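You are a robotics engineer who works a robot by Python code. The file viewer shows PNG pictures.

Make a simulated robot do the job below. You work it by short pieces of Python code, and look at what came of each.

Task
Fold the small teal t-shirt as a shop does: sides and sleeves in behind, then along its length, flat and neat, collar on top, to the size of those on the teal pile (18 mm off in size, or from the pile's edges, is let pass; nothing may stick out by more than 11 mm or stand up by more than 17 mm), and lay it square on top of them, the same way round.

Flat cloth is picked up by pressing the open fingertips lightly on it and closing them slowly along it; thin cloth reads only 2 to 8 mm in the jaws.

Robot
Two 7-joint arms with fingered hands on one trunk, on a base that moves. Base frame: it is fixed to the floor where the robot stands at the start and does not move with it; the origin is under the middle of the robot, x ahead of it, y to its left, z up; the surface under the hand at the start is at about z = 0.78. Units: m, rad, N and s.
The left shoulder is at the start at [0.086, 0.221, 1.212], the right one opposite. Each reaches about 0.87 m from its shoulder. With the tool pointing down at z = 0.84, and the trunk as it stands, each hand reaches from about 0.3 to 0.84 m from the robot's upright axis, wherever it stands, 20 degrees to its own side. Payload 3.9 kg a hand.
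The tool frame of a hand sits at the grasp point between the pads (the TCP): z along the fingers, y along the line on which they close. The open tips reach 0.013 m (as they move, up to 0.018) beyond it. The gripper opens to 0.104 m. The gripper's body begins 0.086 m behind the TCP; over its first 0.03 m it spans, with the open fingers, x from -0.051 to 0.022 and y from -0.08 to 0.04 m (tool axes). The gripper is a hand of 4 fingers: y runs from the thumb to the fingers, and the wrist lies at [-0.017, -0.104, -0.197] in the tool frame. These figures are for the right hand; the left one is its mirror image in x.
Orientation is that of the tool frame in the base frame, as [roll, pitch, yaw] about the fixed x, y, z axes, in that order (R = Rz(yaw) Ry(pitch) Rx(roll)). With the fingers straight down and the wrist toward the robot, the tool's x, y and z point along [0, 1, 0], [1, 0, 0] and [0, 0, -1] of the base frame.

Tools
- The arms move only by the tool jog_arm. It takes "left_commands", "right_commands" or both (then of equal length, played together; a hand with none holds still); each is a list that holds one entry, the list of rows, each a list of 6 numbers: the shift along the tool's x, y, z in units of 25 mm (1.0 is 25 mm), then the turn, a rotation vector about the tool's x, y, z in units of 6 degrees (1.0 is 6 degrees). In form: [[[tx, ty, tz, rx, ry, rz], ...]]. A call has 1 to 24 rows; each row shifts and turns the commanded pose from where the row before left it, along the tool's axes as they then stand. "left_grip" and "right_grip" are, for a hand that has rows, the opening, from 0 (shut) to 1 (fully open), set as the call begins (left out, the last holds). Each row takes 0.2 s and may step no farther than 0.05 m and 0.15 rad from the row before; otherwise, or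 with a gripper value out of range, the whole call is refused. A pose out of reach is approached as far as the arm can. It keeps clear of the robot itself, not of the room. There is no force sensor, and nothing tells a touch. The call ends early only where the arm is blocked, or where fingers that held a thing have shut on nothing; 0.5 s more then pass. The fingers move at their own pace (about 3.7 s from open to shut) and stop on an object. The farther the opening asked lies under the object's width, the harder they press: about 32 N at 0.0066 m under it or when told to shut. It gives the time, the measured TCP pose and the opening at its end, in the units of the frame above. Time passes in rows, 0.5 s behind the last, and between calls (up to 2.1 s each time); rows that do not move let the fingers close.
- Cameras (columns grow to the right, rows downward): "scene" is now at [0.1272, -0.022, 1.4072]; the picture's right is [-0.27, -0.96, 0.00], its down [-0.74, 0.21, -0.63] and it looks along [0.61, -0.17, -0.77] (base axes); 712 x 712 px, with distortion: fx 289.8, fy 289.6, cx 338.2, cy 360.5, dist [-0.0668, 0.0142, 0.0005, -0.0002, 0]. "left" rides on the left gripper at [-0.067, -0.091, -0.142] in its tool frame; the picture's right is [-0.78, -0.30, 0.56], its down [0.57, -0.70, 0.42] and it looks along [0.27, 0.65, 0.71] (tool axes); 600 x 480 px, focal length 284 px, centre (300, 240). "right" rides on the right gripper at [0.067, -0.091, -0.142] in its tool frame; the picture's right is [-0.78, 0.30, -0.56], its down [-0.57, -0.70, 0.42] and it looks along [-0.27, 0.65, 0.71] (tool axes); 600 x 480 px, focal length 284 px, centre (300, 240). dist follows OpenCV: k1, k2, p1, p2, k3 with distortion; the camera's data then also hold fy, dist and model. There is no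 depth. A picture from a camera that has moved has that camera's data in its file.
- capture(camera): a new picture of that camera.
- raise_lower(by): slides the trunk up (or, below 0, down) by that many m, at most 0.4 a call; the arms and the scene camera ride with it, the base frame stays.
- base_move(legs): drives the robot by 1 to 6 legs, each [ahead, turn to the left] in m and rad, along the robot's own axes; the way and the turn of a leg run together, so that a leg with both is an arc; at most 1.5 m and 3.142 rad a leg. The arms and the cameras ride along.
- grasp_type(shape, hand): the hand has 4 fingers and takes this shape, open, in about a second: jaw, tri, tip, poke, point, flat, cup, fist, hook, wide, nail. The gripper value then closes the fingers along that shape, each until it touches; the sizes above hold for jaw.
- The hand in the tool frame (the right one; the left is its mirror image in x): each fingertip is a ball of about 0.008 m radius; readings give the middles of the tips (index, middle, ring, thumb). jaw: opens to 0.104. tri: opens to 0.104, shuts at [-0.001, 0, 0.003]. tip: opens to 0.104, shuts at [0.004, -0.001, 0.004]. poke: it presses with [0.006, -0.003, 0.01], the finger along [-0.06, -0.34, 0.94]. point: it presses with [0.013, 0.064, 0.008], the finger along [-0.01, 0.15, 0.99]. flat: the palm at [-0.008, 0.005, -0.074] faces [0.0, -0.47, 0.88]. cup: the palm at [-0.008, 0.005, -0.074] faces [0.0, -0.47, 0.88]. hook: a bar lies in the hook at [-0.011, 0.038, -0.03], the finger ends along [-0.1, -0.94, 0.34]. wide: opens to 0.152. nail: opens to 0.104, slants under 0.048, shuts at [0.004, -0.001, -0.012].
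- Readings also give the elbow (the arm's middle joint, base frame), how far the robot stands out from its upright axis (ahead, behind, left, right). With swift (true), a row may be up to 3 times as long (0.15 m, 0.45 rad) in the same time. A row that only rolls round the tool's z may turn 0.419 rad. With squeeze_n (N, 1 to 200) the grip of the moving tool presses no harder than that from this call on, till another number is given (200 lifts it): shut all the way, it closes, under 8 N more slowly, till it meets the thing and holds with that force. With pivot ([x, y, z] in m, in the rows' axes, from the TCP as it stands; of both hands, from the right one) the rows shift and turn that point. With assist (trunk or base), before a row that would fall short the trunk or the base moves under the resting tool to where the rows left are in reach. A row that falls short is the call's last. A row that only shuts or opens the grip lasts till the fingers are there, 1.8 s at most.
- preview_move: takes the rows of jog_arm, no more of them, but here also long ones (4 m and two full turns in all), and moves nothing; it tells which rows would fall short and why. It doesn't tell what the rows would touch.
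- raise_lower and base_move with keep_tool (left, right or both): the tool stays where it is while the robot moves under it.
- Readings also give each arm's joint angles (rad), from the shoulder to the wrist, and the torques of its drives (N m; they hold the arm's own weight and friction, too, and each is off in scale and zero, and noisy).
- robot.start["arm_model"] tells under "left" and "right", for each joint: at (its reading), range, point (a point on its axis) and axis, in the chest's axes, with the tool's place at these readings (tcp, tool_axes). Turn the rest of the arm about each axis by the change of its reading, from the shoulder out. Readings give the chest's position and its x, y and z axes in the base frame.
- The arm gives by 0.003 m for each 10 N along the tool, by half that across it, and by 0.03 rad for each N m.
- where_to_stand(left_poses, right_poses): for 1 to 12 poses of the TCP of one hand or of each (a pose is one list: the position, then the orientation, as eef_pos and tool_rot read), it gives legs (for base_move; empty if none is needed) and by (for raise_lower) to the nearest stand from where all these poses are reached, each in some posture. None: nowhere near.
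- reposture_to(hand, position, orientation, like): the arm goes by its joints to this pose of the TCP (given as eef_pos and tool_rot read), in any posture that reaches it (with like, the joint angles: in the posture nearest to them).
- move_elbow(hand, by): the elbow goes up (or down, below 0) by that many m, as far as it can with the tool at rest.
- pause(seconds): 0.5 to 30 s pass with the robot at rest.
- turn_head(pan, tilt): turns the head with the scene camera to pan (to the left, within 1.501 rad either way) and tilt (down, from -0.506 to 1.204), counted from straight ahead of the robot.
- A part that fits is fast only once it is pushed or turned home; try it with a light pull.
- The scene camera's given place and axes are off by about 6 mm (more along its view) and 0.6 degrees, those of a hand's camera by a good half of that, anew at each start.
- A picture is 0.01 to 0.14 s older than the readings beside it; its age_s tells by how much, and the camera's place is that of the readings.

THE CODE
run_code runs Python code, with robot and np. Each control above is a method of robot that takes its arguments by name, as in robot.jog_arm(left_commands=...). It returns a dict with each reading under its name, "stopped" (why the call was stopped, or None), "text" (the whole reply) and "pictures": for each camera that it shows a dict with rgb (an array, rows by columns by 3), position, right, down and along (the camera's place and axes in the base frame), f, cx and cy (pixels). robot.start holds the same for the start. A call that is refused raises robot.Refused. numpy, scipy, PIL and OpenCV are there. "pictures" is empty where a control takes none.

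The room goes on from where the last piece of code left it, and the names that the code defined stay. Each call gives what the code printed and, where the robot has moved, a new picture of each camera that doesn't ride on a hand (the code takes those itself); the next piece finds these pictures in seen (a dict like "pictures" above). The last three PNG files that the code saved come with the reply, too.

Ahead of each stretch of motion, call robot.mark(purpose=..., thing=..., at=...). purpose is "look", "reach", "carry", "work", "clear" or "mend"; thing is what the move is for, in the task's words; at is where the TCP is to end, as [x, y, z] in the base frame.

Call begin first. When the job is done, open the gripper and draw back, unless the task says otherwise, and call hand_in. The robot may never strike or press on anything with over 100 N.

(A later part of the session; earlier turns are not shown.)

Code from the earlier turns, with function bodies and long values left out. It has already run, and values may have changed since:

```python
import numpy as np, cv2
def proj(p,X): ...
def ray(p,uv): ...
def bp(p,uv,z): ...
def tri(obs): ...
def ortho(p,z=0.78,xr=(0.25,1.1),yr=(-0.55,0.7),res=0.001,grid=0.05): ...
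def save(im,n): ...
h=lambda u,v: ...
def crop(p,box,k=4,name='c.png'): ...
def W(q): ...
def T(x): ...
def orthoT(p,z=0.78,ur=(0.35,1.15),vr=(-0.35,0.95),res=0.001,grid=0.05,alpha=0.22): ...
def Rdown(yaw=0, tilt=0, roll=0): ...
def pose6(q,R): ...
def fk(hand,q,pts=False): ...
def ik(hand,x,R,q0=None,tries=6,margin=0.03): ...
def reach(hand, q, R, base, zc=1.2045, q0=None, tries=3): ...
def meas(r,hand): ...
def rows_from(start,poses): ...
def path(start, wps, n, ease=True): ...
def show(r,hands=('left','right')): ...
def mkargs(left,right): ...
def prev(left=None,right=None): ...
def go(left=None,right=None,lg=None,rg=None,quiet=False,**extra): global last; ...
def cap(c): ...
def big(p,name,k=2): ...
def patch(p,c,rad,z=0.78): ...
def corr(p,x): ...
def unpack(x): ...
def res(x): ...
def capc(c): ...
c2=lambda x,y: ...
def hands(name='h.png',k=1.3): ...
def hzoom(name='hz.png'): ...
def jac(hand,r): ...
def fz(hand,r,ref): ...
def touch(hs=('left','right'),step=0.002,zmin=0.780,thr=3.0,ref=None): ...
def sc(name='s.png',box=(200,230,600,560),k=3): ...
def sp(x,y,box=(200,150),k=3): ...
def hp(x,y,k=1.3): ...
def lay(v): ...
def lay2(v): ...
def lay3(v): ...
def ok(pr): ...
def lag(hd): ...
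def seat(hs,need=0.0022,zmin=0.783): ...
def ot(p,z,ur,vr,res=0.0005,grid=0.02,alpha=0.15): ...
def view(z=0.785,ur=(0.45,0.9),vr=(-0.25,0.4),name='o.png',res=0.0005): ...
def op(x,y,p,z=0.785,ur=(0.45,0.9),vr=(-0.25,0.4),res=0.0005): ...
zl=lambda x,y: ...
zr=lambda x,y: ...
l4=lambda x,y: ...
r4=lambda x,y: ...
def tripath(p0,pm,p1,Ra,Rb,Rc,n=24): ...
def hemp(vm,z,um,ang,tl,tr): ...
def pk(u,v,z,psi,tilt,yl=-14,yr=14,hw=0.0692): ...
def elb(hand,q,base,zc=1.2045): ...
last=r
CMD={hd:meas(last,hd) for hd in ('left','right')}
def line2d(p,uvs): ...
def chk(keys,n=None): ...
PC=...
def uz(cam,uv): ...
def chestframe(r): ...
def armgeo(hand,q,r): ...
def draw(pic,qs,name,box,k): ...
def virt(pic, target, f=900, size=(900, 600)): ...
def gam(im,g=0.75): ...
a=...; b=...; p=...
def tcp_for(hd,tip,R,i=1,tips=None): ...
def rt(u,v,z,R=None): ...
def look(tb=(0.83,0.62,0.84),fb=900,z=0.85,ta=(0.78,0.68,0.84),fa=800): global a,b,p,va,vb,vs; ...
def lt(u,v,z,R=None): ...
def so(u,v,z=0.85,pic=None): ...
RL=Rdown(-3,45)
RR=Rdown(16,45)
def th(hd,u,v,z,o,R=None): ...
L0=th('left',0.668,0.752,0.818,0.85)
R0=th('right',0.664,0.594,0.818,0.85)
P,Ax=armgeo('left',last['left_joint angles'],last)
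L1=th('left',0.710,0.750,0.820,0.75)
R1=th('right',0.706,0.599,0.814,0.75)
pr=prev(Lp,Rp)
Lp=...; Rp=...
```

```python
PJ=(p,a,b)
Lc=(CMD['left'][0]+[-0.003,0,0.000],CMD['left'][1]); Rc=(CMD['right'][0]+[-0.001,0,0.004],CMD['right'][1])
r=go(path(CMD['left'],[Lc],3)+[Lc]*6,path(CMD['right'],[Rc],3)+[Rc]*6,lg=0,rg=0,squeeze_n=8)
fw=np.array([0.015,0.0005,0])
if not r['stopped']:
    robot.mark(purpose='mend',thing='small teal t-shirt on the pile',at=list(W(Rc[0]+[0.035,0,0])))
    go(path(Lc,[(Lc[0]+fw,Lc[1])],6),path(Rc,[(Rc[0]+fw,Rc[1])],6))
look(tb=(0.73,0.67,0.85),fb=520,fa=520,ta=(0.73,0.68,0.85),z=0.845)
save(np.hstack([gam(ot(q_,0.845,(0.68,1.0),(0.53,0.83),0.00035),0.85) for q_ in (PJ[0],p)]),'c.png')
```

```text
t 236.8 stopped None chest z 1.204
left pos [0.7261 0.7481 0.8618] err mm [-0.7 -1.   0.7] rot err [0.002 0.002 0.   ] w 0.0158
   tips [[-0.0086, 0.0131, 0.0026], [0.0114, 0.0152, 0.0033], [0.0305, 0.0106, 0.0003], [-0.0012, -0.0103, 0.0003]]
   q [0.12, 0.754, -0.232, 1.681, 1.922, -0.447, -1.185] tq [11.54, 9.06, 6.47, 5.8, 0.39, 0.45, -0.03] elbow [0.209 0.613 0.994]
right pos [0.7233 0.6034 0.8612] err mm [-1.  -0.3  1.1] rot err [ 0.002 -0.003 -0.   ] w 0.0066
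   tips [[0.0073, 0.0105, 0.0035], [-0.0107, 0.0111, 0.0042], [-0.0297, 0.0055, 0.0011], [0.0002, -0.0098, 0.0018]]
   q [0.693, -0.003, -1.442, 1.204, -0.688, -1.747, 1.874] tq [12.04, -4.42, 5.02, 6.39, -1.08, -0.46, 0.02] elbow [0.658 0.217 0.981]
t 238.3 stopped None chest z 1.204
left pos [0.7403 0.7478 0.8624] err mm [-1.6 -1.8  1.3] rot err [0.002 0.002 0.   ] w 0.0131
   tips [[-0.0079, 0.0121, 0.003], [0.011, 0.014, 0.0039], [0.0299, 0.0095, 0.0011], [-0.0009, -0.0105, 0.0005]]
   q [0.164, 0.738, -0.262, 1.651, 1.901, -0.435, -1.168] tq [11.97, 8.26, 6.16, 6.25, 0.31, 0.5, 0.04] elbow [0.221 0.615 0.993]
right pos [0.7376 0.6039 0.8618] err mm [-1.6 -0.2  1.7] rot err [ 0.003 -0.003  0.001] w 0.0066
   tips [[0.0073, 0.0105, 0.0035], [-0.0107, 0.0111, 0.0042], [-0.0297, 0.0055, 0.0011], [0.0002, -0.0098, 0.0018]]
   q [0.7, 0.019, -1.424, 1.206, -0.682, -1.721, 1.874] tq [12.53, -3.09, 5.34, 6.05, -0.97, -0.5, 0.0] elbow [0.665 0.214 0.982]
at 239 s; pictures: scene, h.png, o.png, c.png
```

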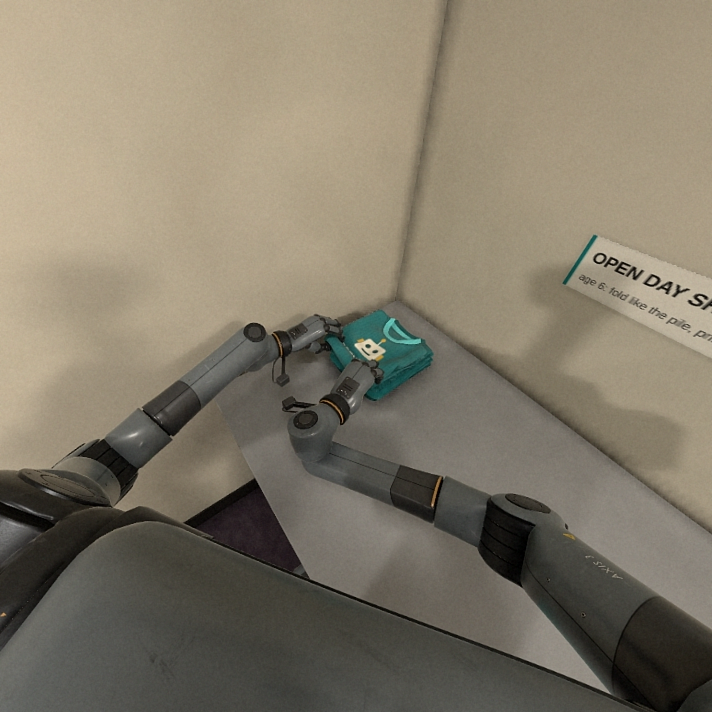

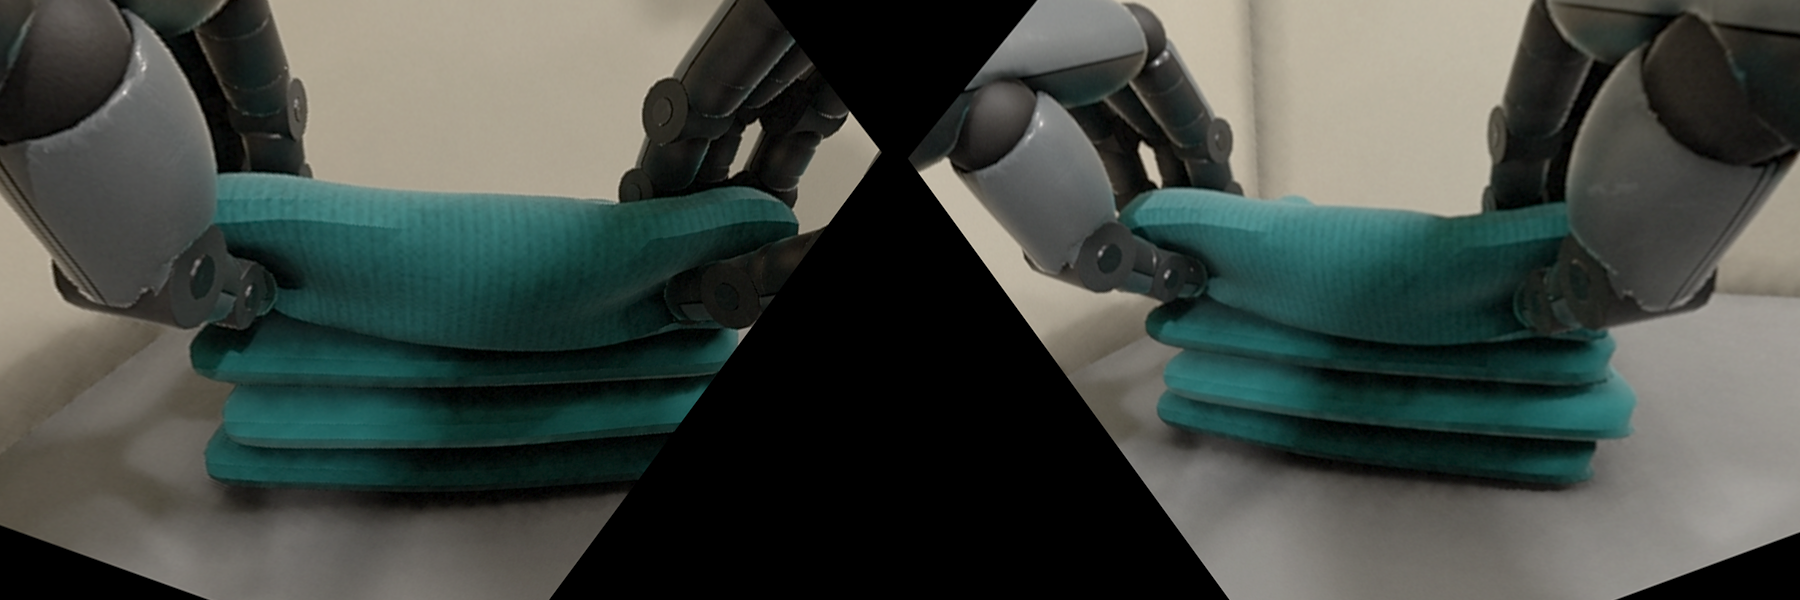

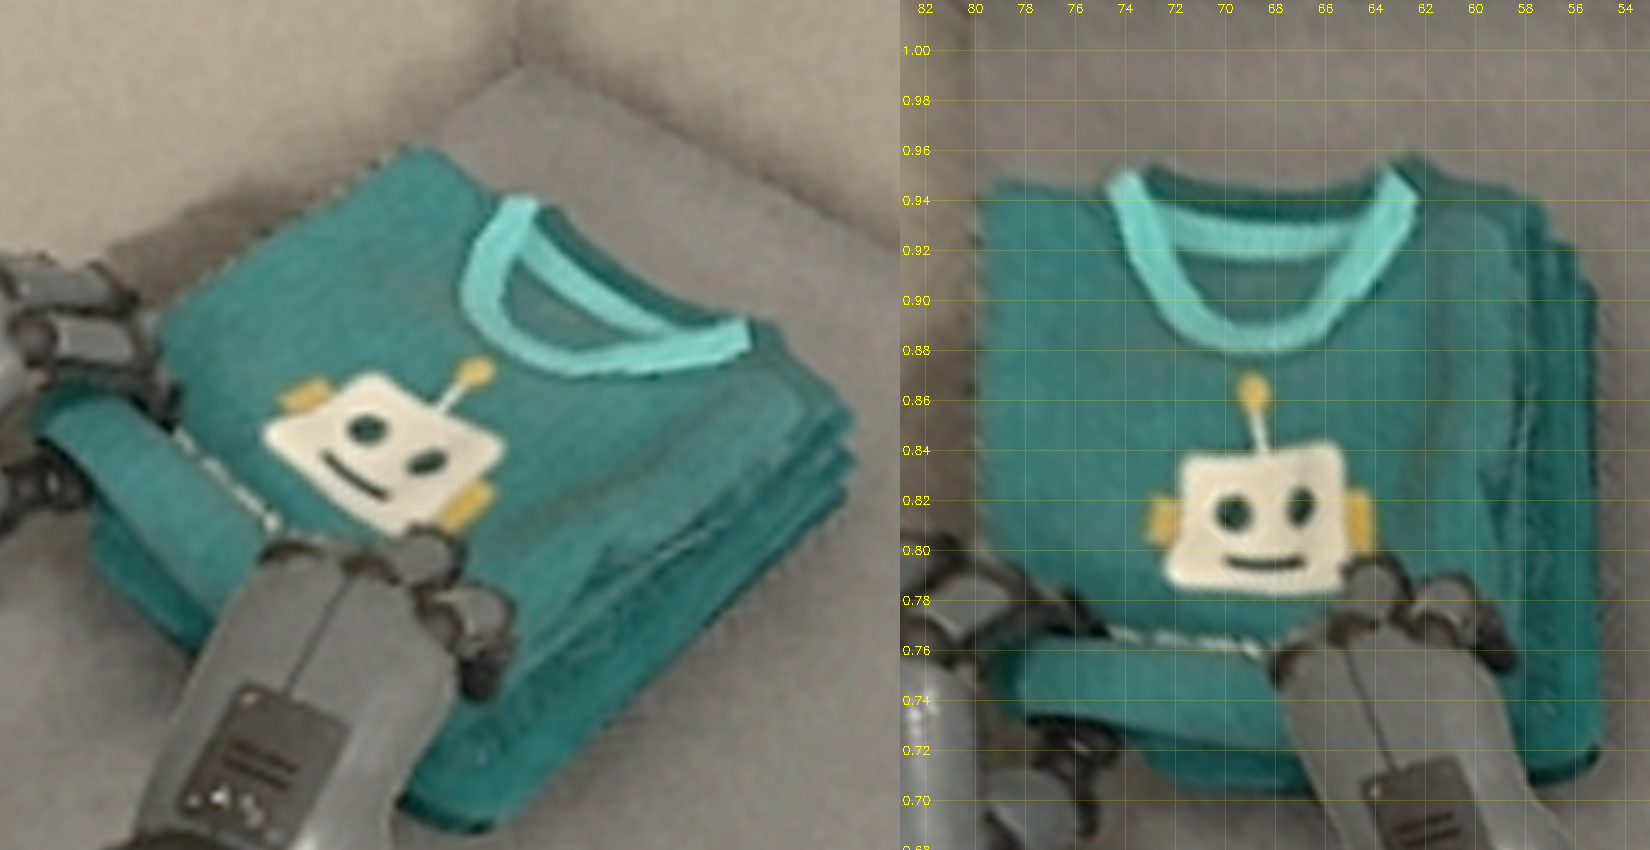

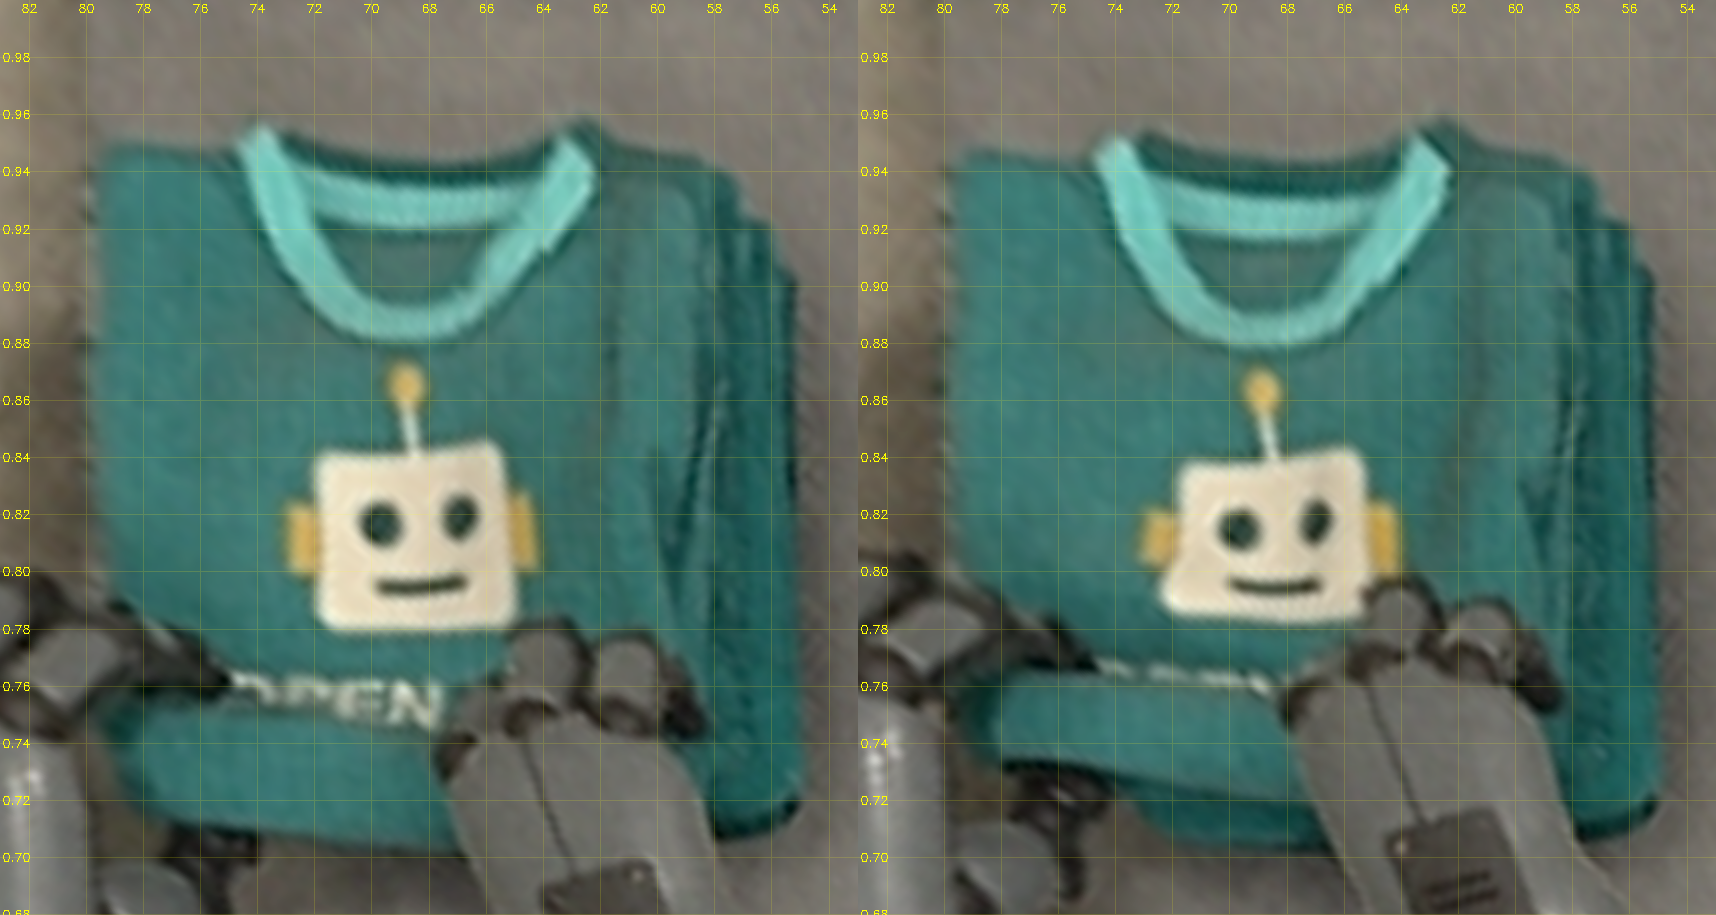

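```python
def pk2(u,v,z,psi,tilt): return pk(u,v,z,psi,tilt,-1.9,17.1,0.0728)
print(pk2(0.7405,0.677,0.861,-1.1,45)[0][0],CMD['left'][0],pk2(0.7405,0.677,0.861,-1.1,45)[1][0],CMD['right'][0])
keys=[pk2(0.765,0.677,0.905,-1,42),pk2(0.85,0.679,0.995,-0.5,35),pk2(0.935,0.682,1.085,0,28),pk2(0.99,0.685,1.10,0.4,26),pk2(1.022,0.686,1.085,0.4,26)]
chk(keys)
Lp=path(CMD['left'],[k[0] for k in keys],22); Rp=path(CMD['right'],[k[1] for k in keys],22)
pr=prev(Lp,Rp)
if ok(pr):
    robot.mark(purpose='mend',thing='small teal t-shirt',at=list(W([1.022,0.686,1.085])))
    go(Lp,Rp,lg=0,rg=0,squeeze_n=11)
    p=capc('scene'); crop(p,(300,170,540,420),5,'s.png')
    a,b=hands('h.png')
```

```text
[0.74189757 0.74978658 0.861     ] [0.74184138 0.74961738 0.86110714] [0.73910243 0.60421342 0.861     ] [0.73921119 0.60414849 0.86010714]
0.0 [ 0.29  0.85 -0.39  1.71  1.67 -0.35 -0.79] [[0.23, 0.64, 1.02], [0.56, 0.78, 0.98]] | 0.0 [ 0.75  0.09 -1.33  1.35 -0.62 -1.71  1.75] [[0.69, 0.21, 0.99], [0.57, 0.53, 0.98]]
0.0 [ 0.61  0.73 -0.45  1.6   1.17 -0.58 -0.24] [[0.32, 0.66, 1.04], [0.65, 0.78, 1.1]] | 0.0 [ 0.86  0.22 -1.08  1.51 -0.4  -1.64  1.5 ] [[0.73, 0.2, 1.03], [0.66, 0.53, 1.1]]
0.0 [ 1.03  0.6  -0.54  1.24  1.15 -0.79 -0.16] [[0.43, 0.66, 1.12], [0.75, 0.78, 1.21]] | 0.0 [ 1.03  0.29 -0.84  1.45 -0.13 -1.57  1.27] [[0.77, 0.22, 1.08], [0.76, 0.54, 1.21]]
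0.0 [ 1.29  0.43 -0.57  0.8   1.24 -0.78 -0.33] [[0.5, 0.63, 1.17], [0.81, 0.78, 1.23]] | 0.0 [ 1.11  0.31 -0.78  1.3  -0.03 -1.46  1.2 ] [[0.78, 0.22, 1.1], [0.82, 0.54, 1.23]]
0.0075 [ 1.51  0.3  -0.76  0.36  1.59 -0.66 -0.59] [[0.54, 0.58, 1.22], [0.83, 0.77, 1.21]] | 0.0 [ 1.12  0.32 -0.79  1.19 -0.02 -1.35  1.21] [[0.78, 0.22, 1.11], [0.86, 0.54, 1.22]]
left hand would fall short: row 22 (row 22: the arm is stretched; short by 0.009 m and 0.0 rad; no clear posture reaches the last pose from here; it does with the base 0.1 m ahead and 0.0 to the left; it does with the tool turned by [0.157, -0.471, 0.157] rad about the base axes; with assist the robot looks for a place from which the rows are in reach)
left fingertips at the last pose, as now bent (base frame): [[1.237, 0.313, 1.089], [1.246, 0.33, 1.089], [1.248, 0.35, 1.089], [1.22, 0.328, 1.081]]
right fingertips at the last pose, as now bent (base frame): [[1.187, 0.199, 1.088], [1.186, 0.18, 1.088], [1.178, 0.161, 1.088], [1.167, 0.192, 1.08]]
at 240 s; pictures: scene
```

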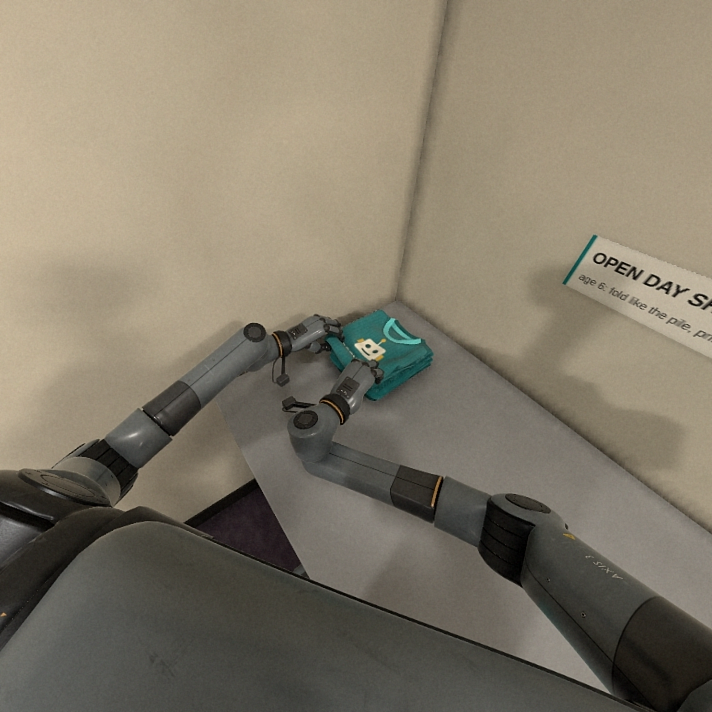

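```python
keys=[pk2(0.765,0.677,0.905,-1,43),pk2(0.85,0.679,0.995,-0.5,38),pk2(0.935,0.682,1.085,0,34),pk2(0.985,0.684,1.102,0.4,34),pk2(1.012,0.685,1.09,0.4,35)]
chk(keys[-2:]+[pk2(1.01,0.685,1.05,0.4,35)])
Lp=path(CMD['left'],[k[0] for k in keys],22); Rp=path(CMD['right'],[k[1] for k in keys],22)
pr=prev(Lp,Rp)
if ok(pr):
    robot.mark(purpose='mend',thing='small teal t-shirt',at=list(W([1.012,0.685,1.09])))
    go(Lp,Rp,lg=0,rg=0,squeeze_n=11)
    p=capc('scene'); crop(p,(300,170,540,420),5,'s.png')
    a,b=hands('h.png')
```

```text
0.0 [ 1.18  0.54 -0.65  1.01  1.3  -0.61 -0.27] [[0.47, 0.65, 1.15], [0.79, 0.78, 1.21]] | 0.0 [ 1.06  0.35 -0.85  1.36 -0.17 -1.43  1.29] [[0.78, 0.21, 1.09], [0.8, 0.54, 1.21]]
0.0 [ 1.27  0.42 -0.62  0.76  1.41 -0.58 -0.47] [[0.5, 0.62, 1.16], [0.81, 0.78, 1.19]] | 0.0 [ 1.07  0.36 -0.86  1.28 -0.18 -1.34  1.32] [[0.78, 0.21, 1.1], [0.83, 0.54, 1.19]]
0.0 [ 1.23  0.39 -0.61  0.73  1.44 -0.54 -0.56] [[0.5, 0.62, 1.15], [0.81, 0.78, 1.15]] | 0.0 [ 1.02  0.35 -0.9   1.25 -0.22 -1.3   1.38] [[0.78, 0.2, 1.08], [0.83, 0.54, 1.15]]
every row is in reach
left fingertips at the last pose, as now bent (base frame): [[1.227, 0.317, 1.096], [1.235, 0.333, 1.096], [1.238, 0.353, 1.096], [1.211, 0.331, 1.085]]
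right fingertips at the last pose, as now bent (base frame): [[1.177, 0.201, 1.095], [1.176, 0.182, 1.095], [1.168, 0.164, 1.094], [1.158, 0.195, 1.084]]
t 244.5 stopped None chest z 1.2041
left pos [1.0102 0.7562 1.0909] err mm [-1.3 -1.6  0.9] rot err [0.002 0.005 0.001] w 0.0128
   tips [[-0.0079, 0.0121, 0.003], [0.0111, 0.0125, 0.0045], [0.0302, 0.0078, 0.0016], [-0.0009, -0.0105, 0.0005]]
   q [1.272, 0.452, -0.691, 0.81, 1.419, -0.557, -0.407] tq [23.43, 7.82, 5.0, 4.77, -0.23, 1.2, 0.05] elbow [0.493 0.633 1.165]
right pos [1.0107 0.6116 1.0911] err mm [-1.8 -0.6  1.1] rot err [ 0.002  0.003 -0.003] w 0.006
   tips [[0.0073, 0.0105, 0.0035], [-0.0112, 0.0101, 0.0041], [-0.0297, 0.0055, 0.0011], [0.0002, -0.0098, 0.0018]]
   q [1.061, 0.372, -0.864, 1.309, -0.169, -1.353, 1.321] tq [20.36, 2.47, 7.33, 5.3, -1.27, 0.3, 0.1] elbow [0.783 0.206 1.094]
at 245 s; pictures: scene, s.png, h.png
```

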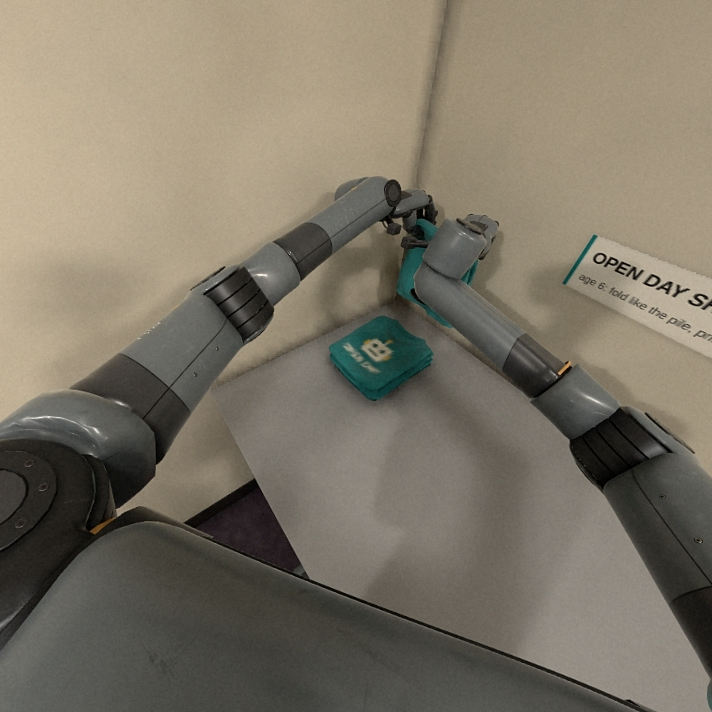

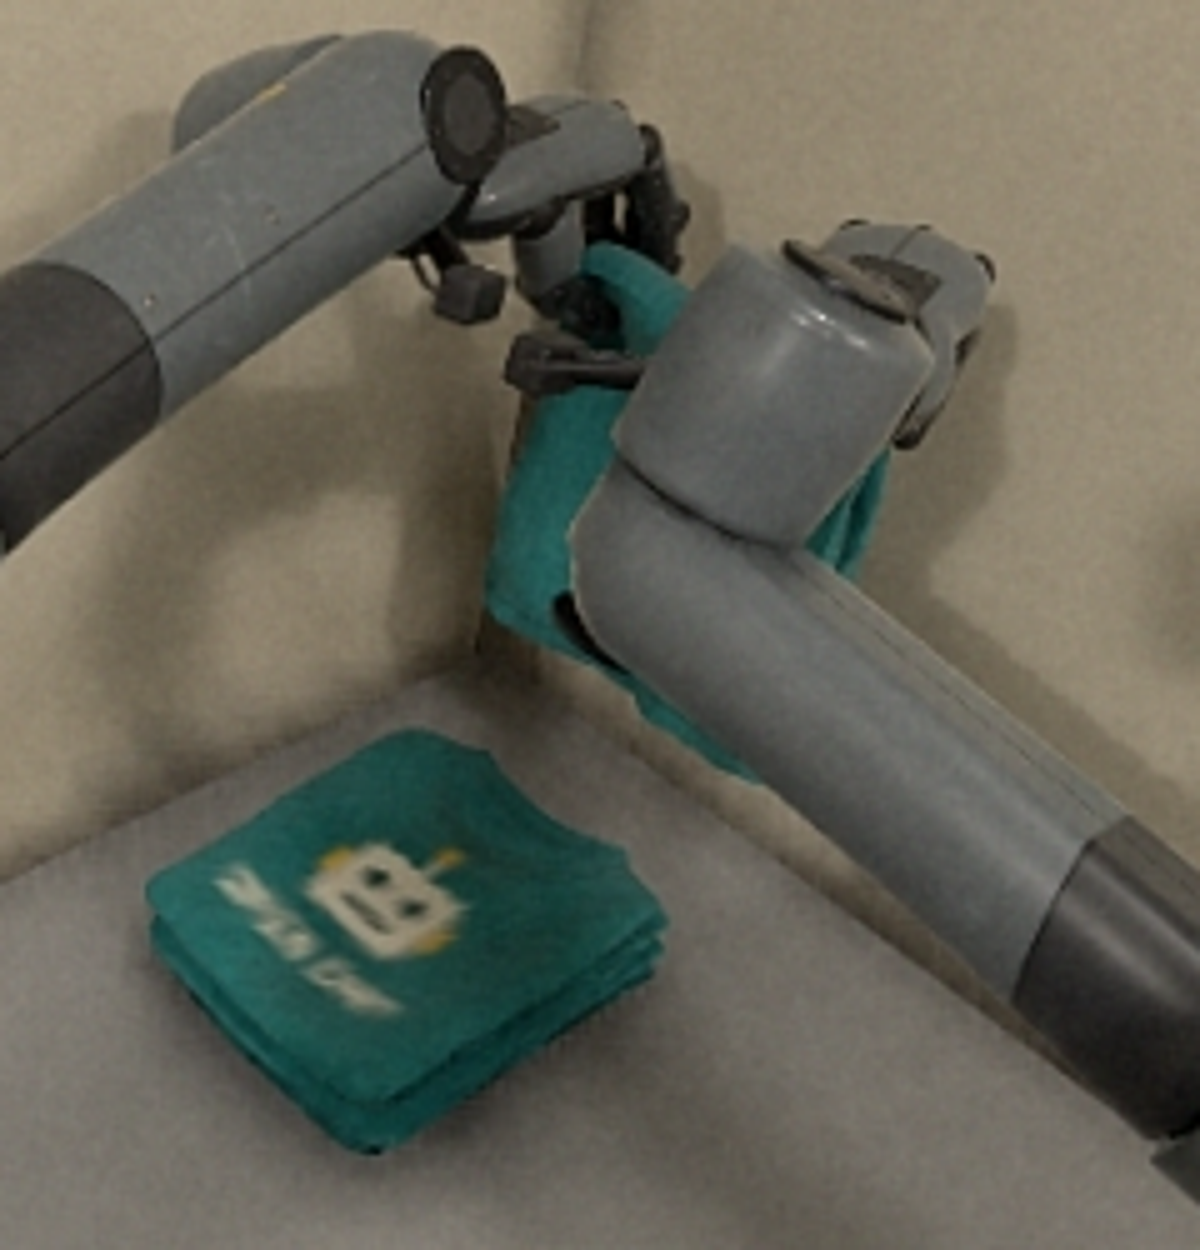

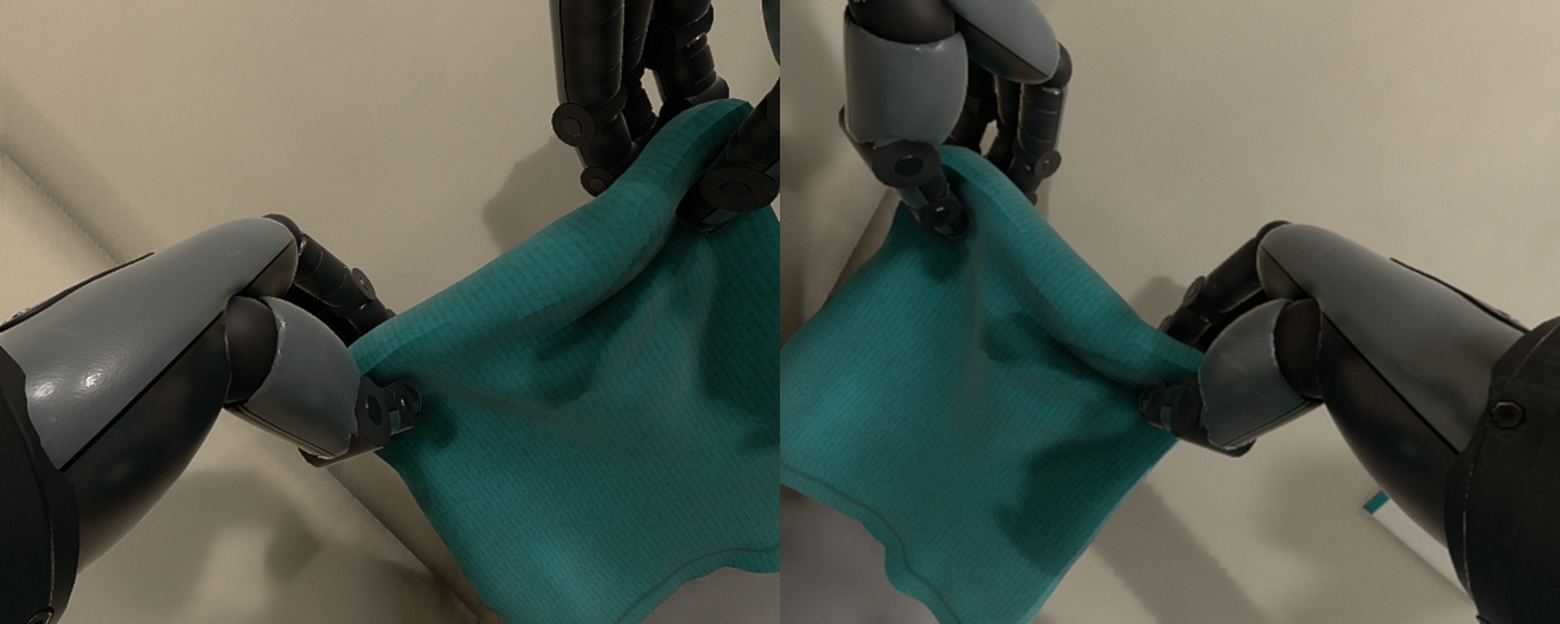

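```python
def at_u(pic,uv,u):
    d=T(ray(pic,[uv])[0]); o=T(pic['position']); return o+d*(u-o[0])/d[0]
for uv in [(398,292),(428,311),(452,327)]: print([np.round(at_u(p,uv,u),3).tolist() for u in (1.0,1.02,1.04)])
X,e=tri([(a,(712/1.3,572/1.3)),(b,((880-780)/1.3,542/1.3))]); print(T(X),e)
X,e=tri([(b,((895-780)/1.3,585/1.3)),(p,(428,311))]); print(T(X),e)
va=virt(a,(1.02,0.68,0.97),500,(800,700)); vb=virt(b,(1.02,0.68,0.97),500,(800,700)); save(gam(np.hstack([va['rgb'],vb['rgb']])),'h.png')
```

```text
[[1.0, 0.785, 0.892], [1.02, 0.802, 0.874], [1.04, 0.819, 0.856]]
[[1.0, 0.666, 0.899], [1.02, 0.679, 0.881], [1.04, 0.692, 0.863]]
[[1.0, 0.582, 0.901], [1.02, 0.592, 0.884], [1.04, 0.602, 0.866]]
[1.01824825 0.68569152 0.87682701] [array([-0.8, -1.5]), array([-1.4,  0.9])]
[0.98503193 0.65520501 0.91297558] [array([-1.8,  0.7]), array([ 0.4, -0.1])]
at 245 s; pictures: h.png
```

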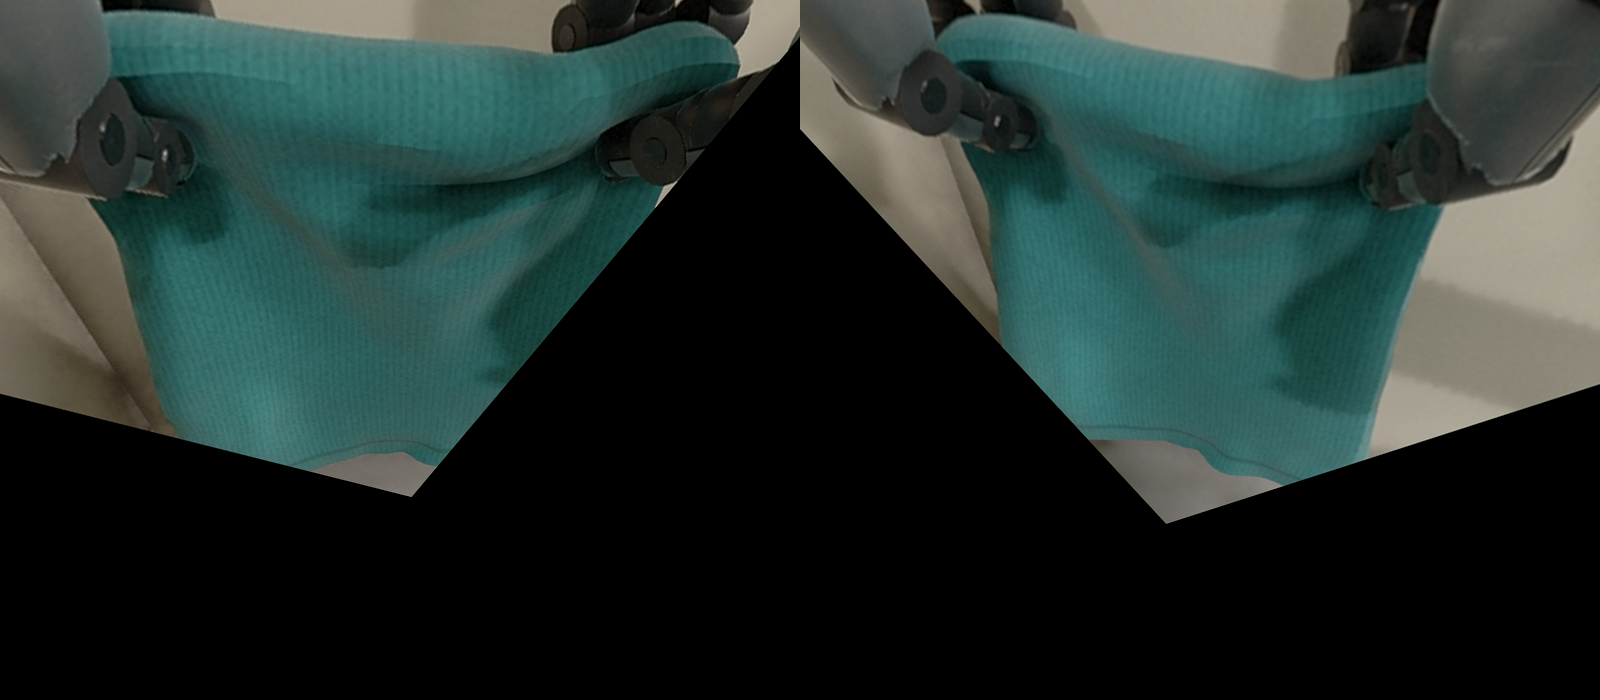

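```python
keys=[pk2(1.008,0.685,1.04,0.4,35),pk2(0.975,0.685,1.021,0.4,35),pk2(0.92,0.684,1.0,0.4,36),pk2(0.86,0.681,0.955,0.4,39),pk2(0.81,0.679,0.908,0.4,43)]
Lp=path(CMD['left'],[k[0] for k in keys],22); Rp=path(CMD['right'],[k[1] for k in keys],22)
pr=prev(Lp,Rp)
if ok(pr):
    robot.mark(purpose='carry',thing='small teal t-shirt',at=list(W([0.758,0.677,0.862])))
    go(Lp,Rp)
    look(tb=(0.83,0.68,0.86),fb=520,fa=520,ta=(0.83,0.68,0.86),z=0.85)
```

```text
every row is in reach
left fingertips at the last pose, as now bent (base frame): [[1.036, 0.386, 0.916], [1.044, 0.403, 0.915], [1.047, 0.423, 0.914], [1.022, 0.4, 0.902]]
right fingertips at the last pose, as now bent (base frame): [[0.987, 0.271, 0.914], [0.985, 0.252, 0.913], [0.978, 0.233, 0.912], [0.97, 0.264, 0.901]]
t 250.6 stopped None chest z 1.2046
left pos [0.8077 0.75   0.9091] err mm [-1.8 -1.8  1.1] rot err [0.003 0.002 0.004] w 0.0128
   tips [[-0.0079, 0.0121, 0.003], [0.0111, 0.0125, 0.0045], [0.0302, 0.0078, 0.0016], [-0.0009, -0.0105, 0.0005]]
   q [0.459, 0.883, -0.611, 1.634, 1.613, -0.18, -0.644] tq [15.77, 8.68, 8.08, 4.49, -0.21, 0.87, -0.01] elbow [0.267 0.668 1.045]
right pos [0.8088 0.6056 0.909 ] err mm [-1.7 -0.6  1. ] rot err [ 0.004 -0.001 -0.003] w 0.006
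   tips [[0.0073, 0.0105, 0.0035], [-0.0113, 0.0097, 0.0052], [-0.0297, 0.0055, 0.0011], [0.0002, -0.0098, 0.0018]]
   q [0.733, 0.162, -1.264, 1.354, -0.649, -1.6, 1.735] tq [14.57, -2.47, 6.18, 6.18, -1.09, -0.14, 0.13] elbow [0.704 0.194 0.995]
at 251 s; pictures: scene, h.png, o.png
```

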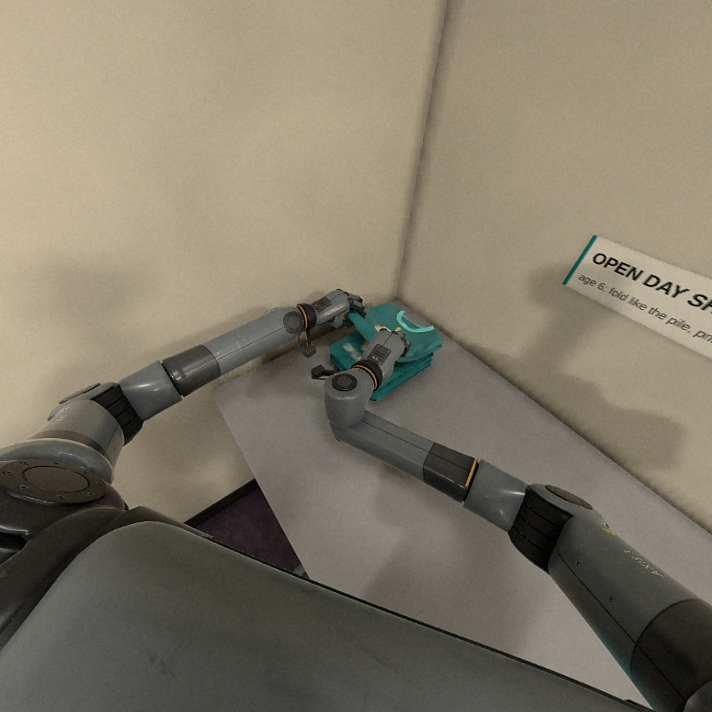

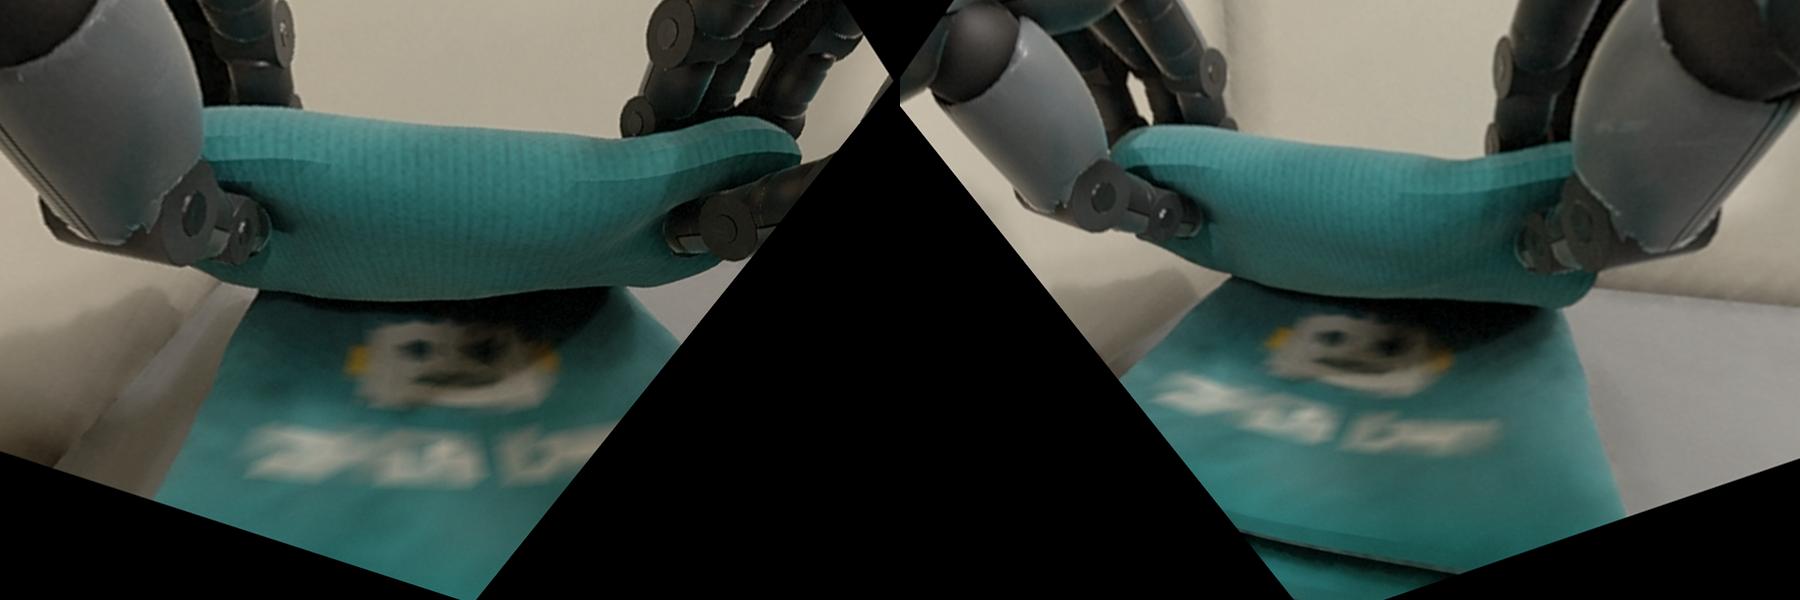

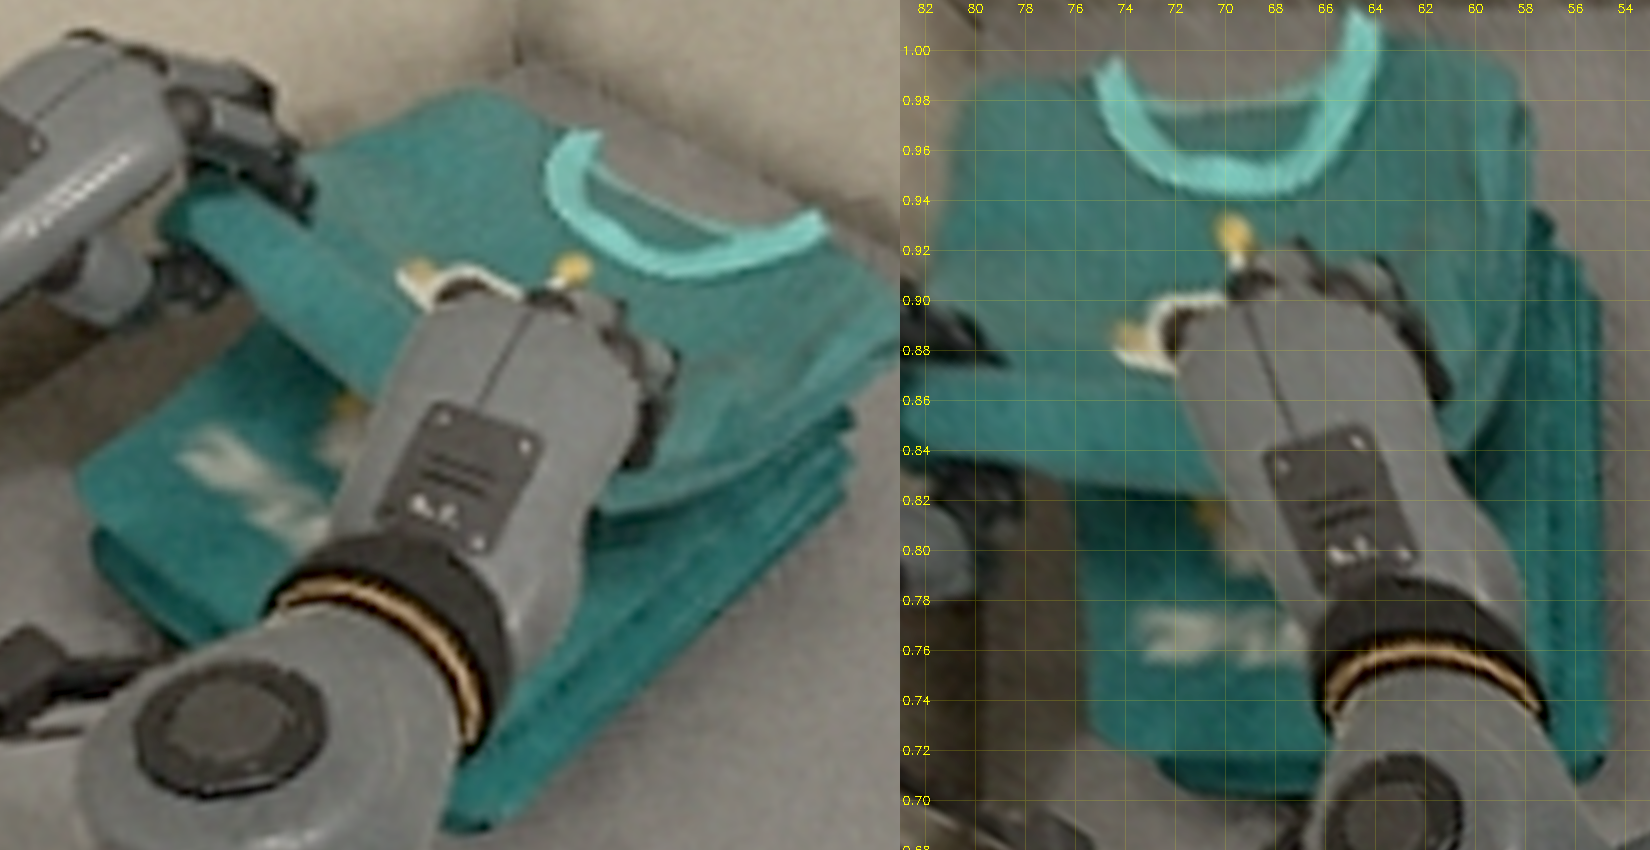

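```python
keys=[pk2(0.787,0.678,0.884,0.2,44.5),pk2(0.768,0.677,0.865,0.0,46)]
Lp=path(CMD['left'],[k[0] for k in keys],9); Rp=path(CMD['right'],[k[1] for k in keys],9)
pr=prev(Lp,Rp)
if ok(pr):
    go(Lp,Rp)
    look(tb=(0.78,0.68,0.85),fb=520,fa=520,ta=(0.78,0.68,0.85),z=0.857)
    save(np.hstack([gam(ot(PC,0.825,(0.68,1.02),(0.53,0.83),0.0004),0.85),gam(ot(p,0.857,(0.68,1.02),(0.53,0.83),0.0004),0.85)]),'c.png')
```

```text
every row is in reach
left fingertips at the last pose, as now bent (base frame): [[0.997, 0.399, 0.873], [1.005, 0.417, 0.873], [1.007, 0.436, 0.871], [0.983, 0.413, 0.858]]
right fingertips at the last pose, as now bent (base frame): [[0.947, 0.285, 0.871], [0.945, 0.266, 0.87], [0.937, 0.247, 0.869], [0.93, 0.278, 0.857]]
t 252.9 stopped None chest z 1.2046
left pos [0.7677 0.7482 0.8663] err mm [-0.3 -1.6  1.3] rot err [0.002 0.    0.001] w 0.0126
   tips [[-0.0079, 0.0121, 0.003], [0.0111, 0.0125, 0.0045], [0.0302, 0.0078, 0.0016], [-0.0009, -0.0105, 0.0005]]
   q [0.232, 0.707, -0.307, 1.602, 1.881, -0.386, -1.157] tq [13.04, 8.62, 6.11, 5.96, 0.36, 0.5, 0.02] elbow [0.242 0.619 0.993]
right pos [0.7667 0.6039 0.8662] err mm [-1.3 -0.3  1.2] rot err [ 0.    -0.004  0.002] w 0.006
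   tips [[0.0073, 0.0105, 0.0035], [-0.0113, 0.0097, 0.0052], [-0.0297, 0.0055, 0.0011], [0.0002, -0.0098, 0.0018]]
   q [0.679, 0.068, -1.363, 1.22, -0.742, -1.637, 1.847] tq [13.1, -3.81, 5.27, 5.95, -1.05, -0.26, 0.15] elbow [0.674 0.202 0.981]
at 253 s; pictures: scene, h.png, o.png, c.png
```

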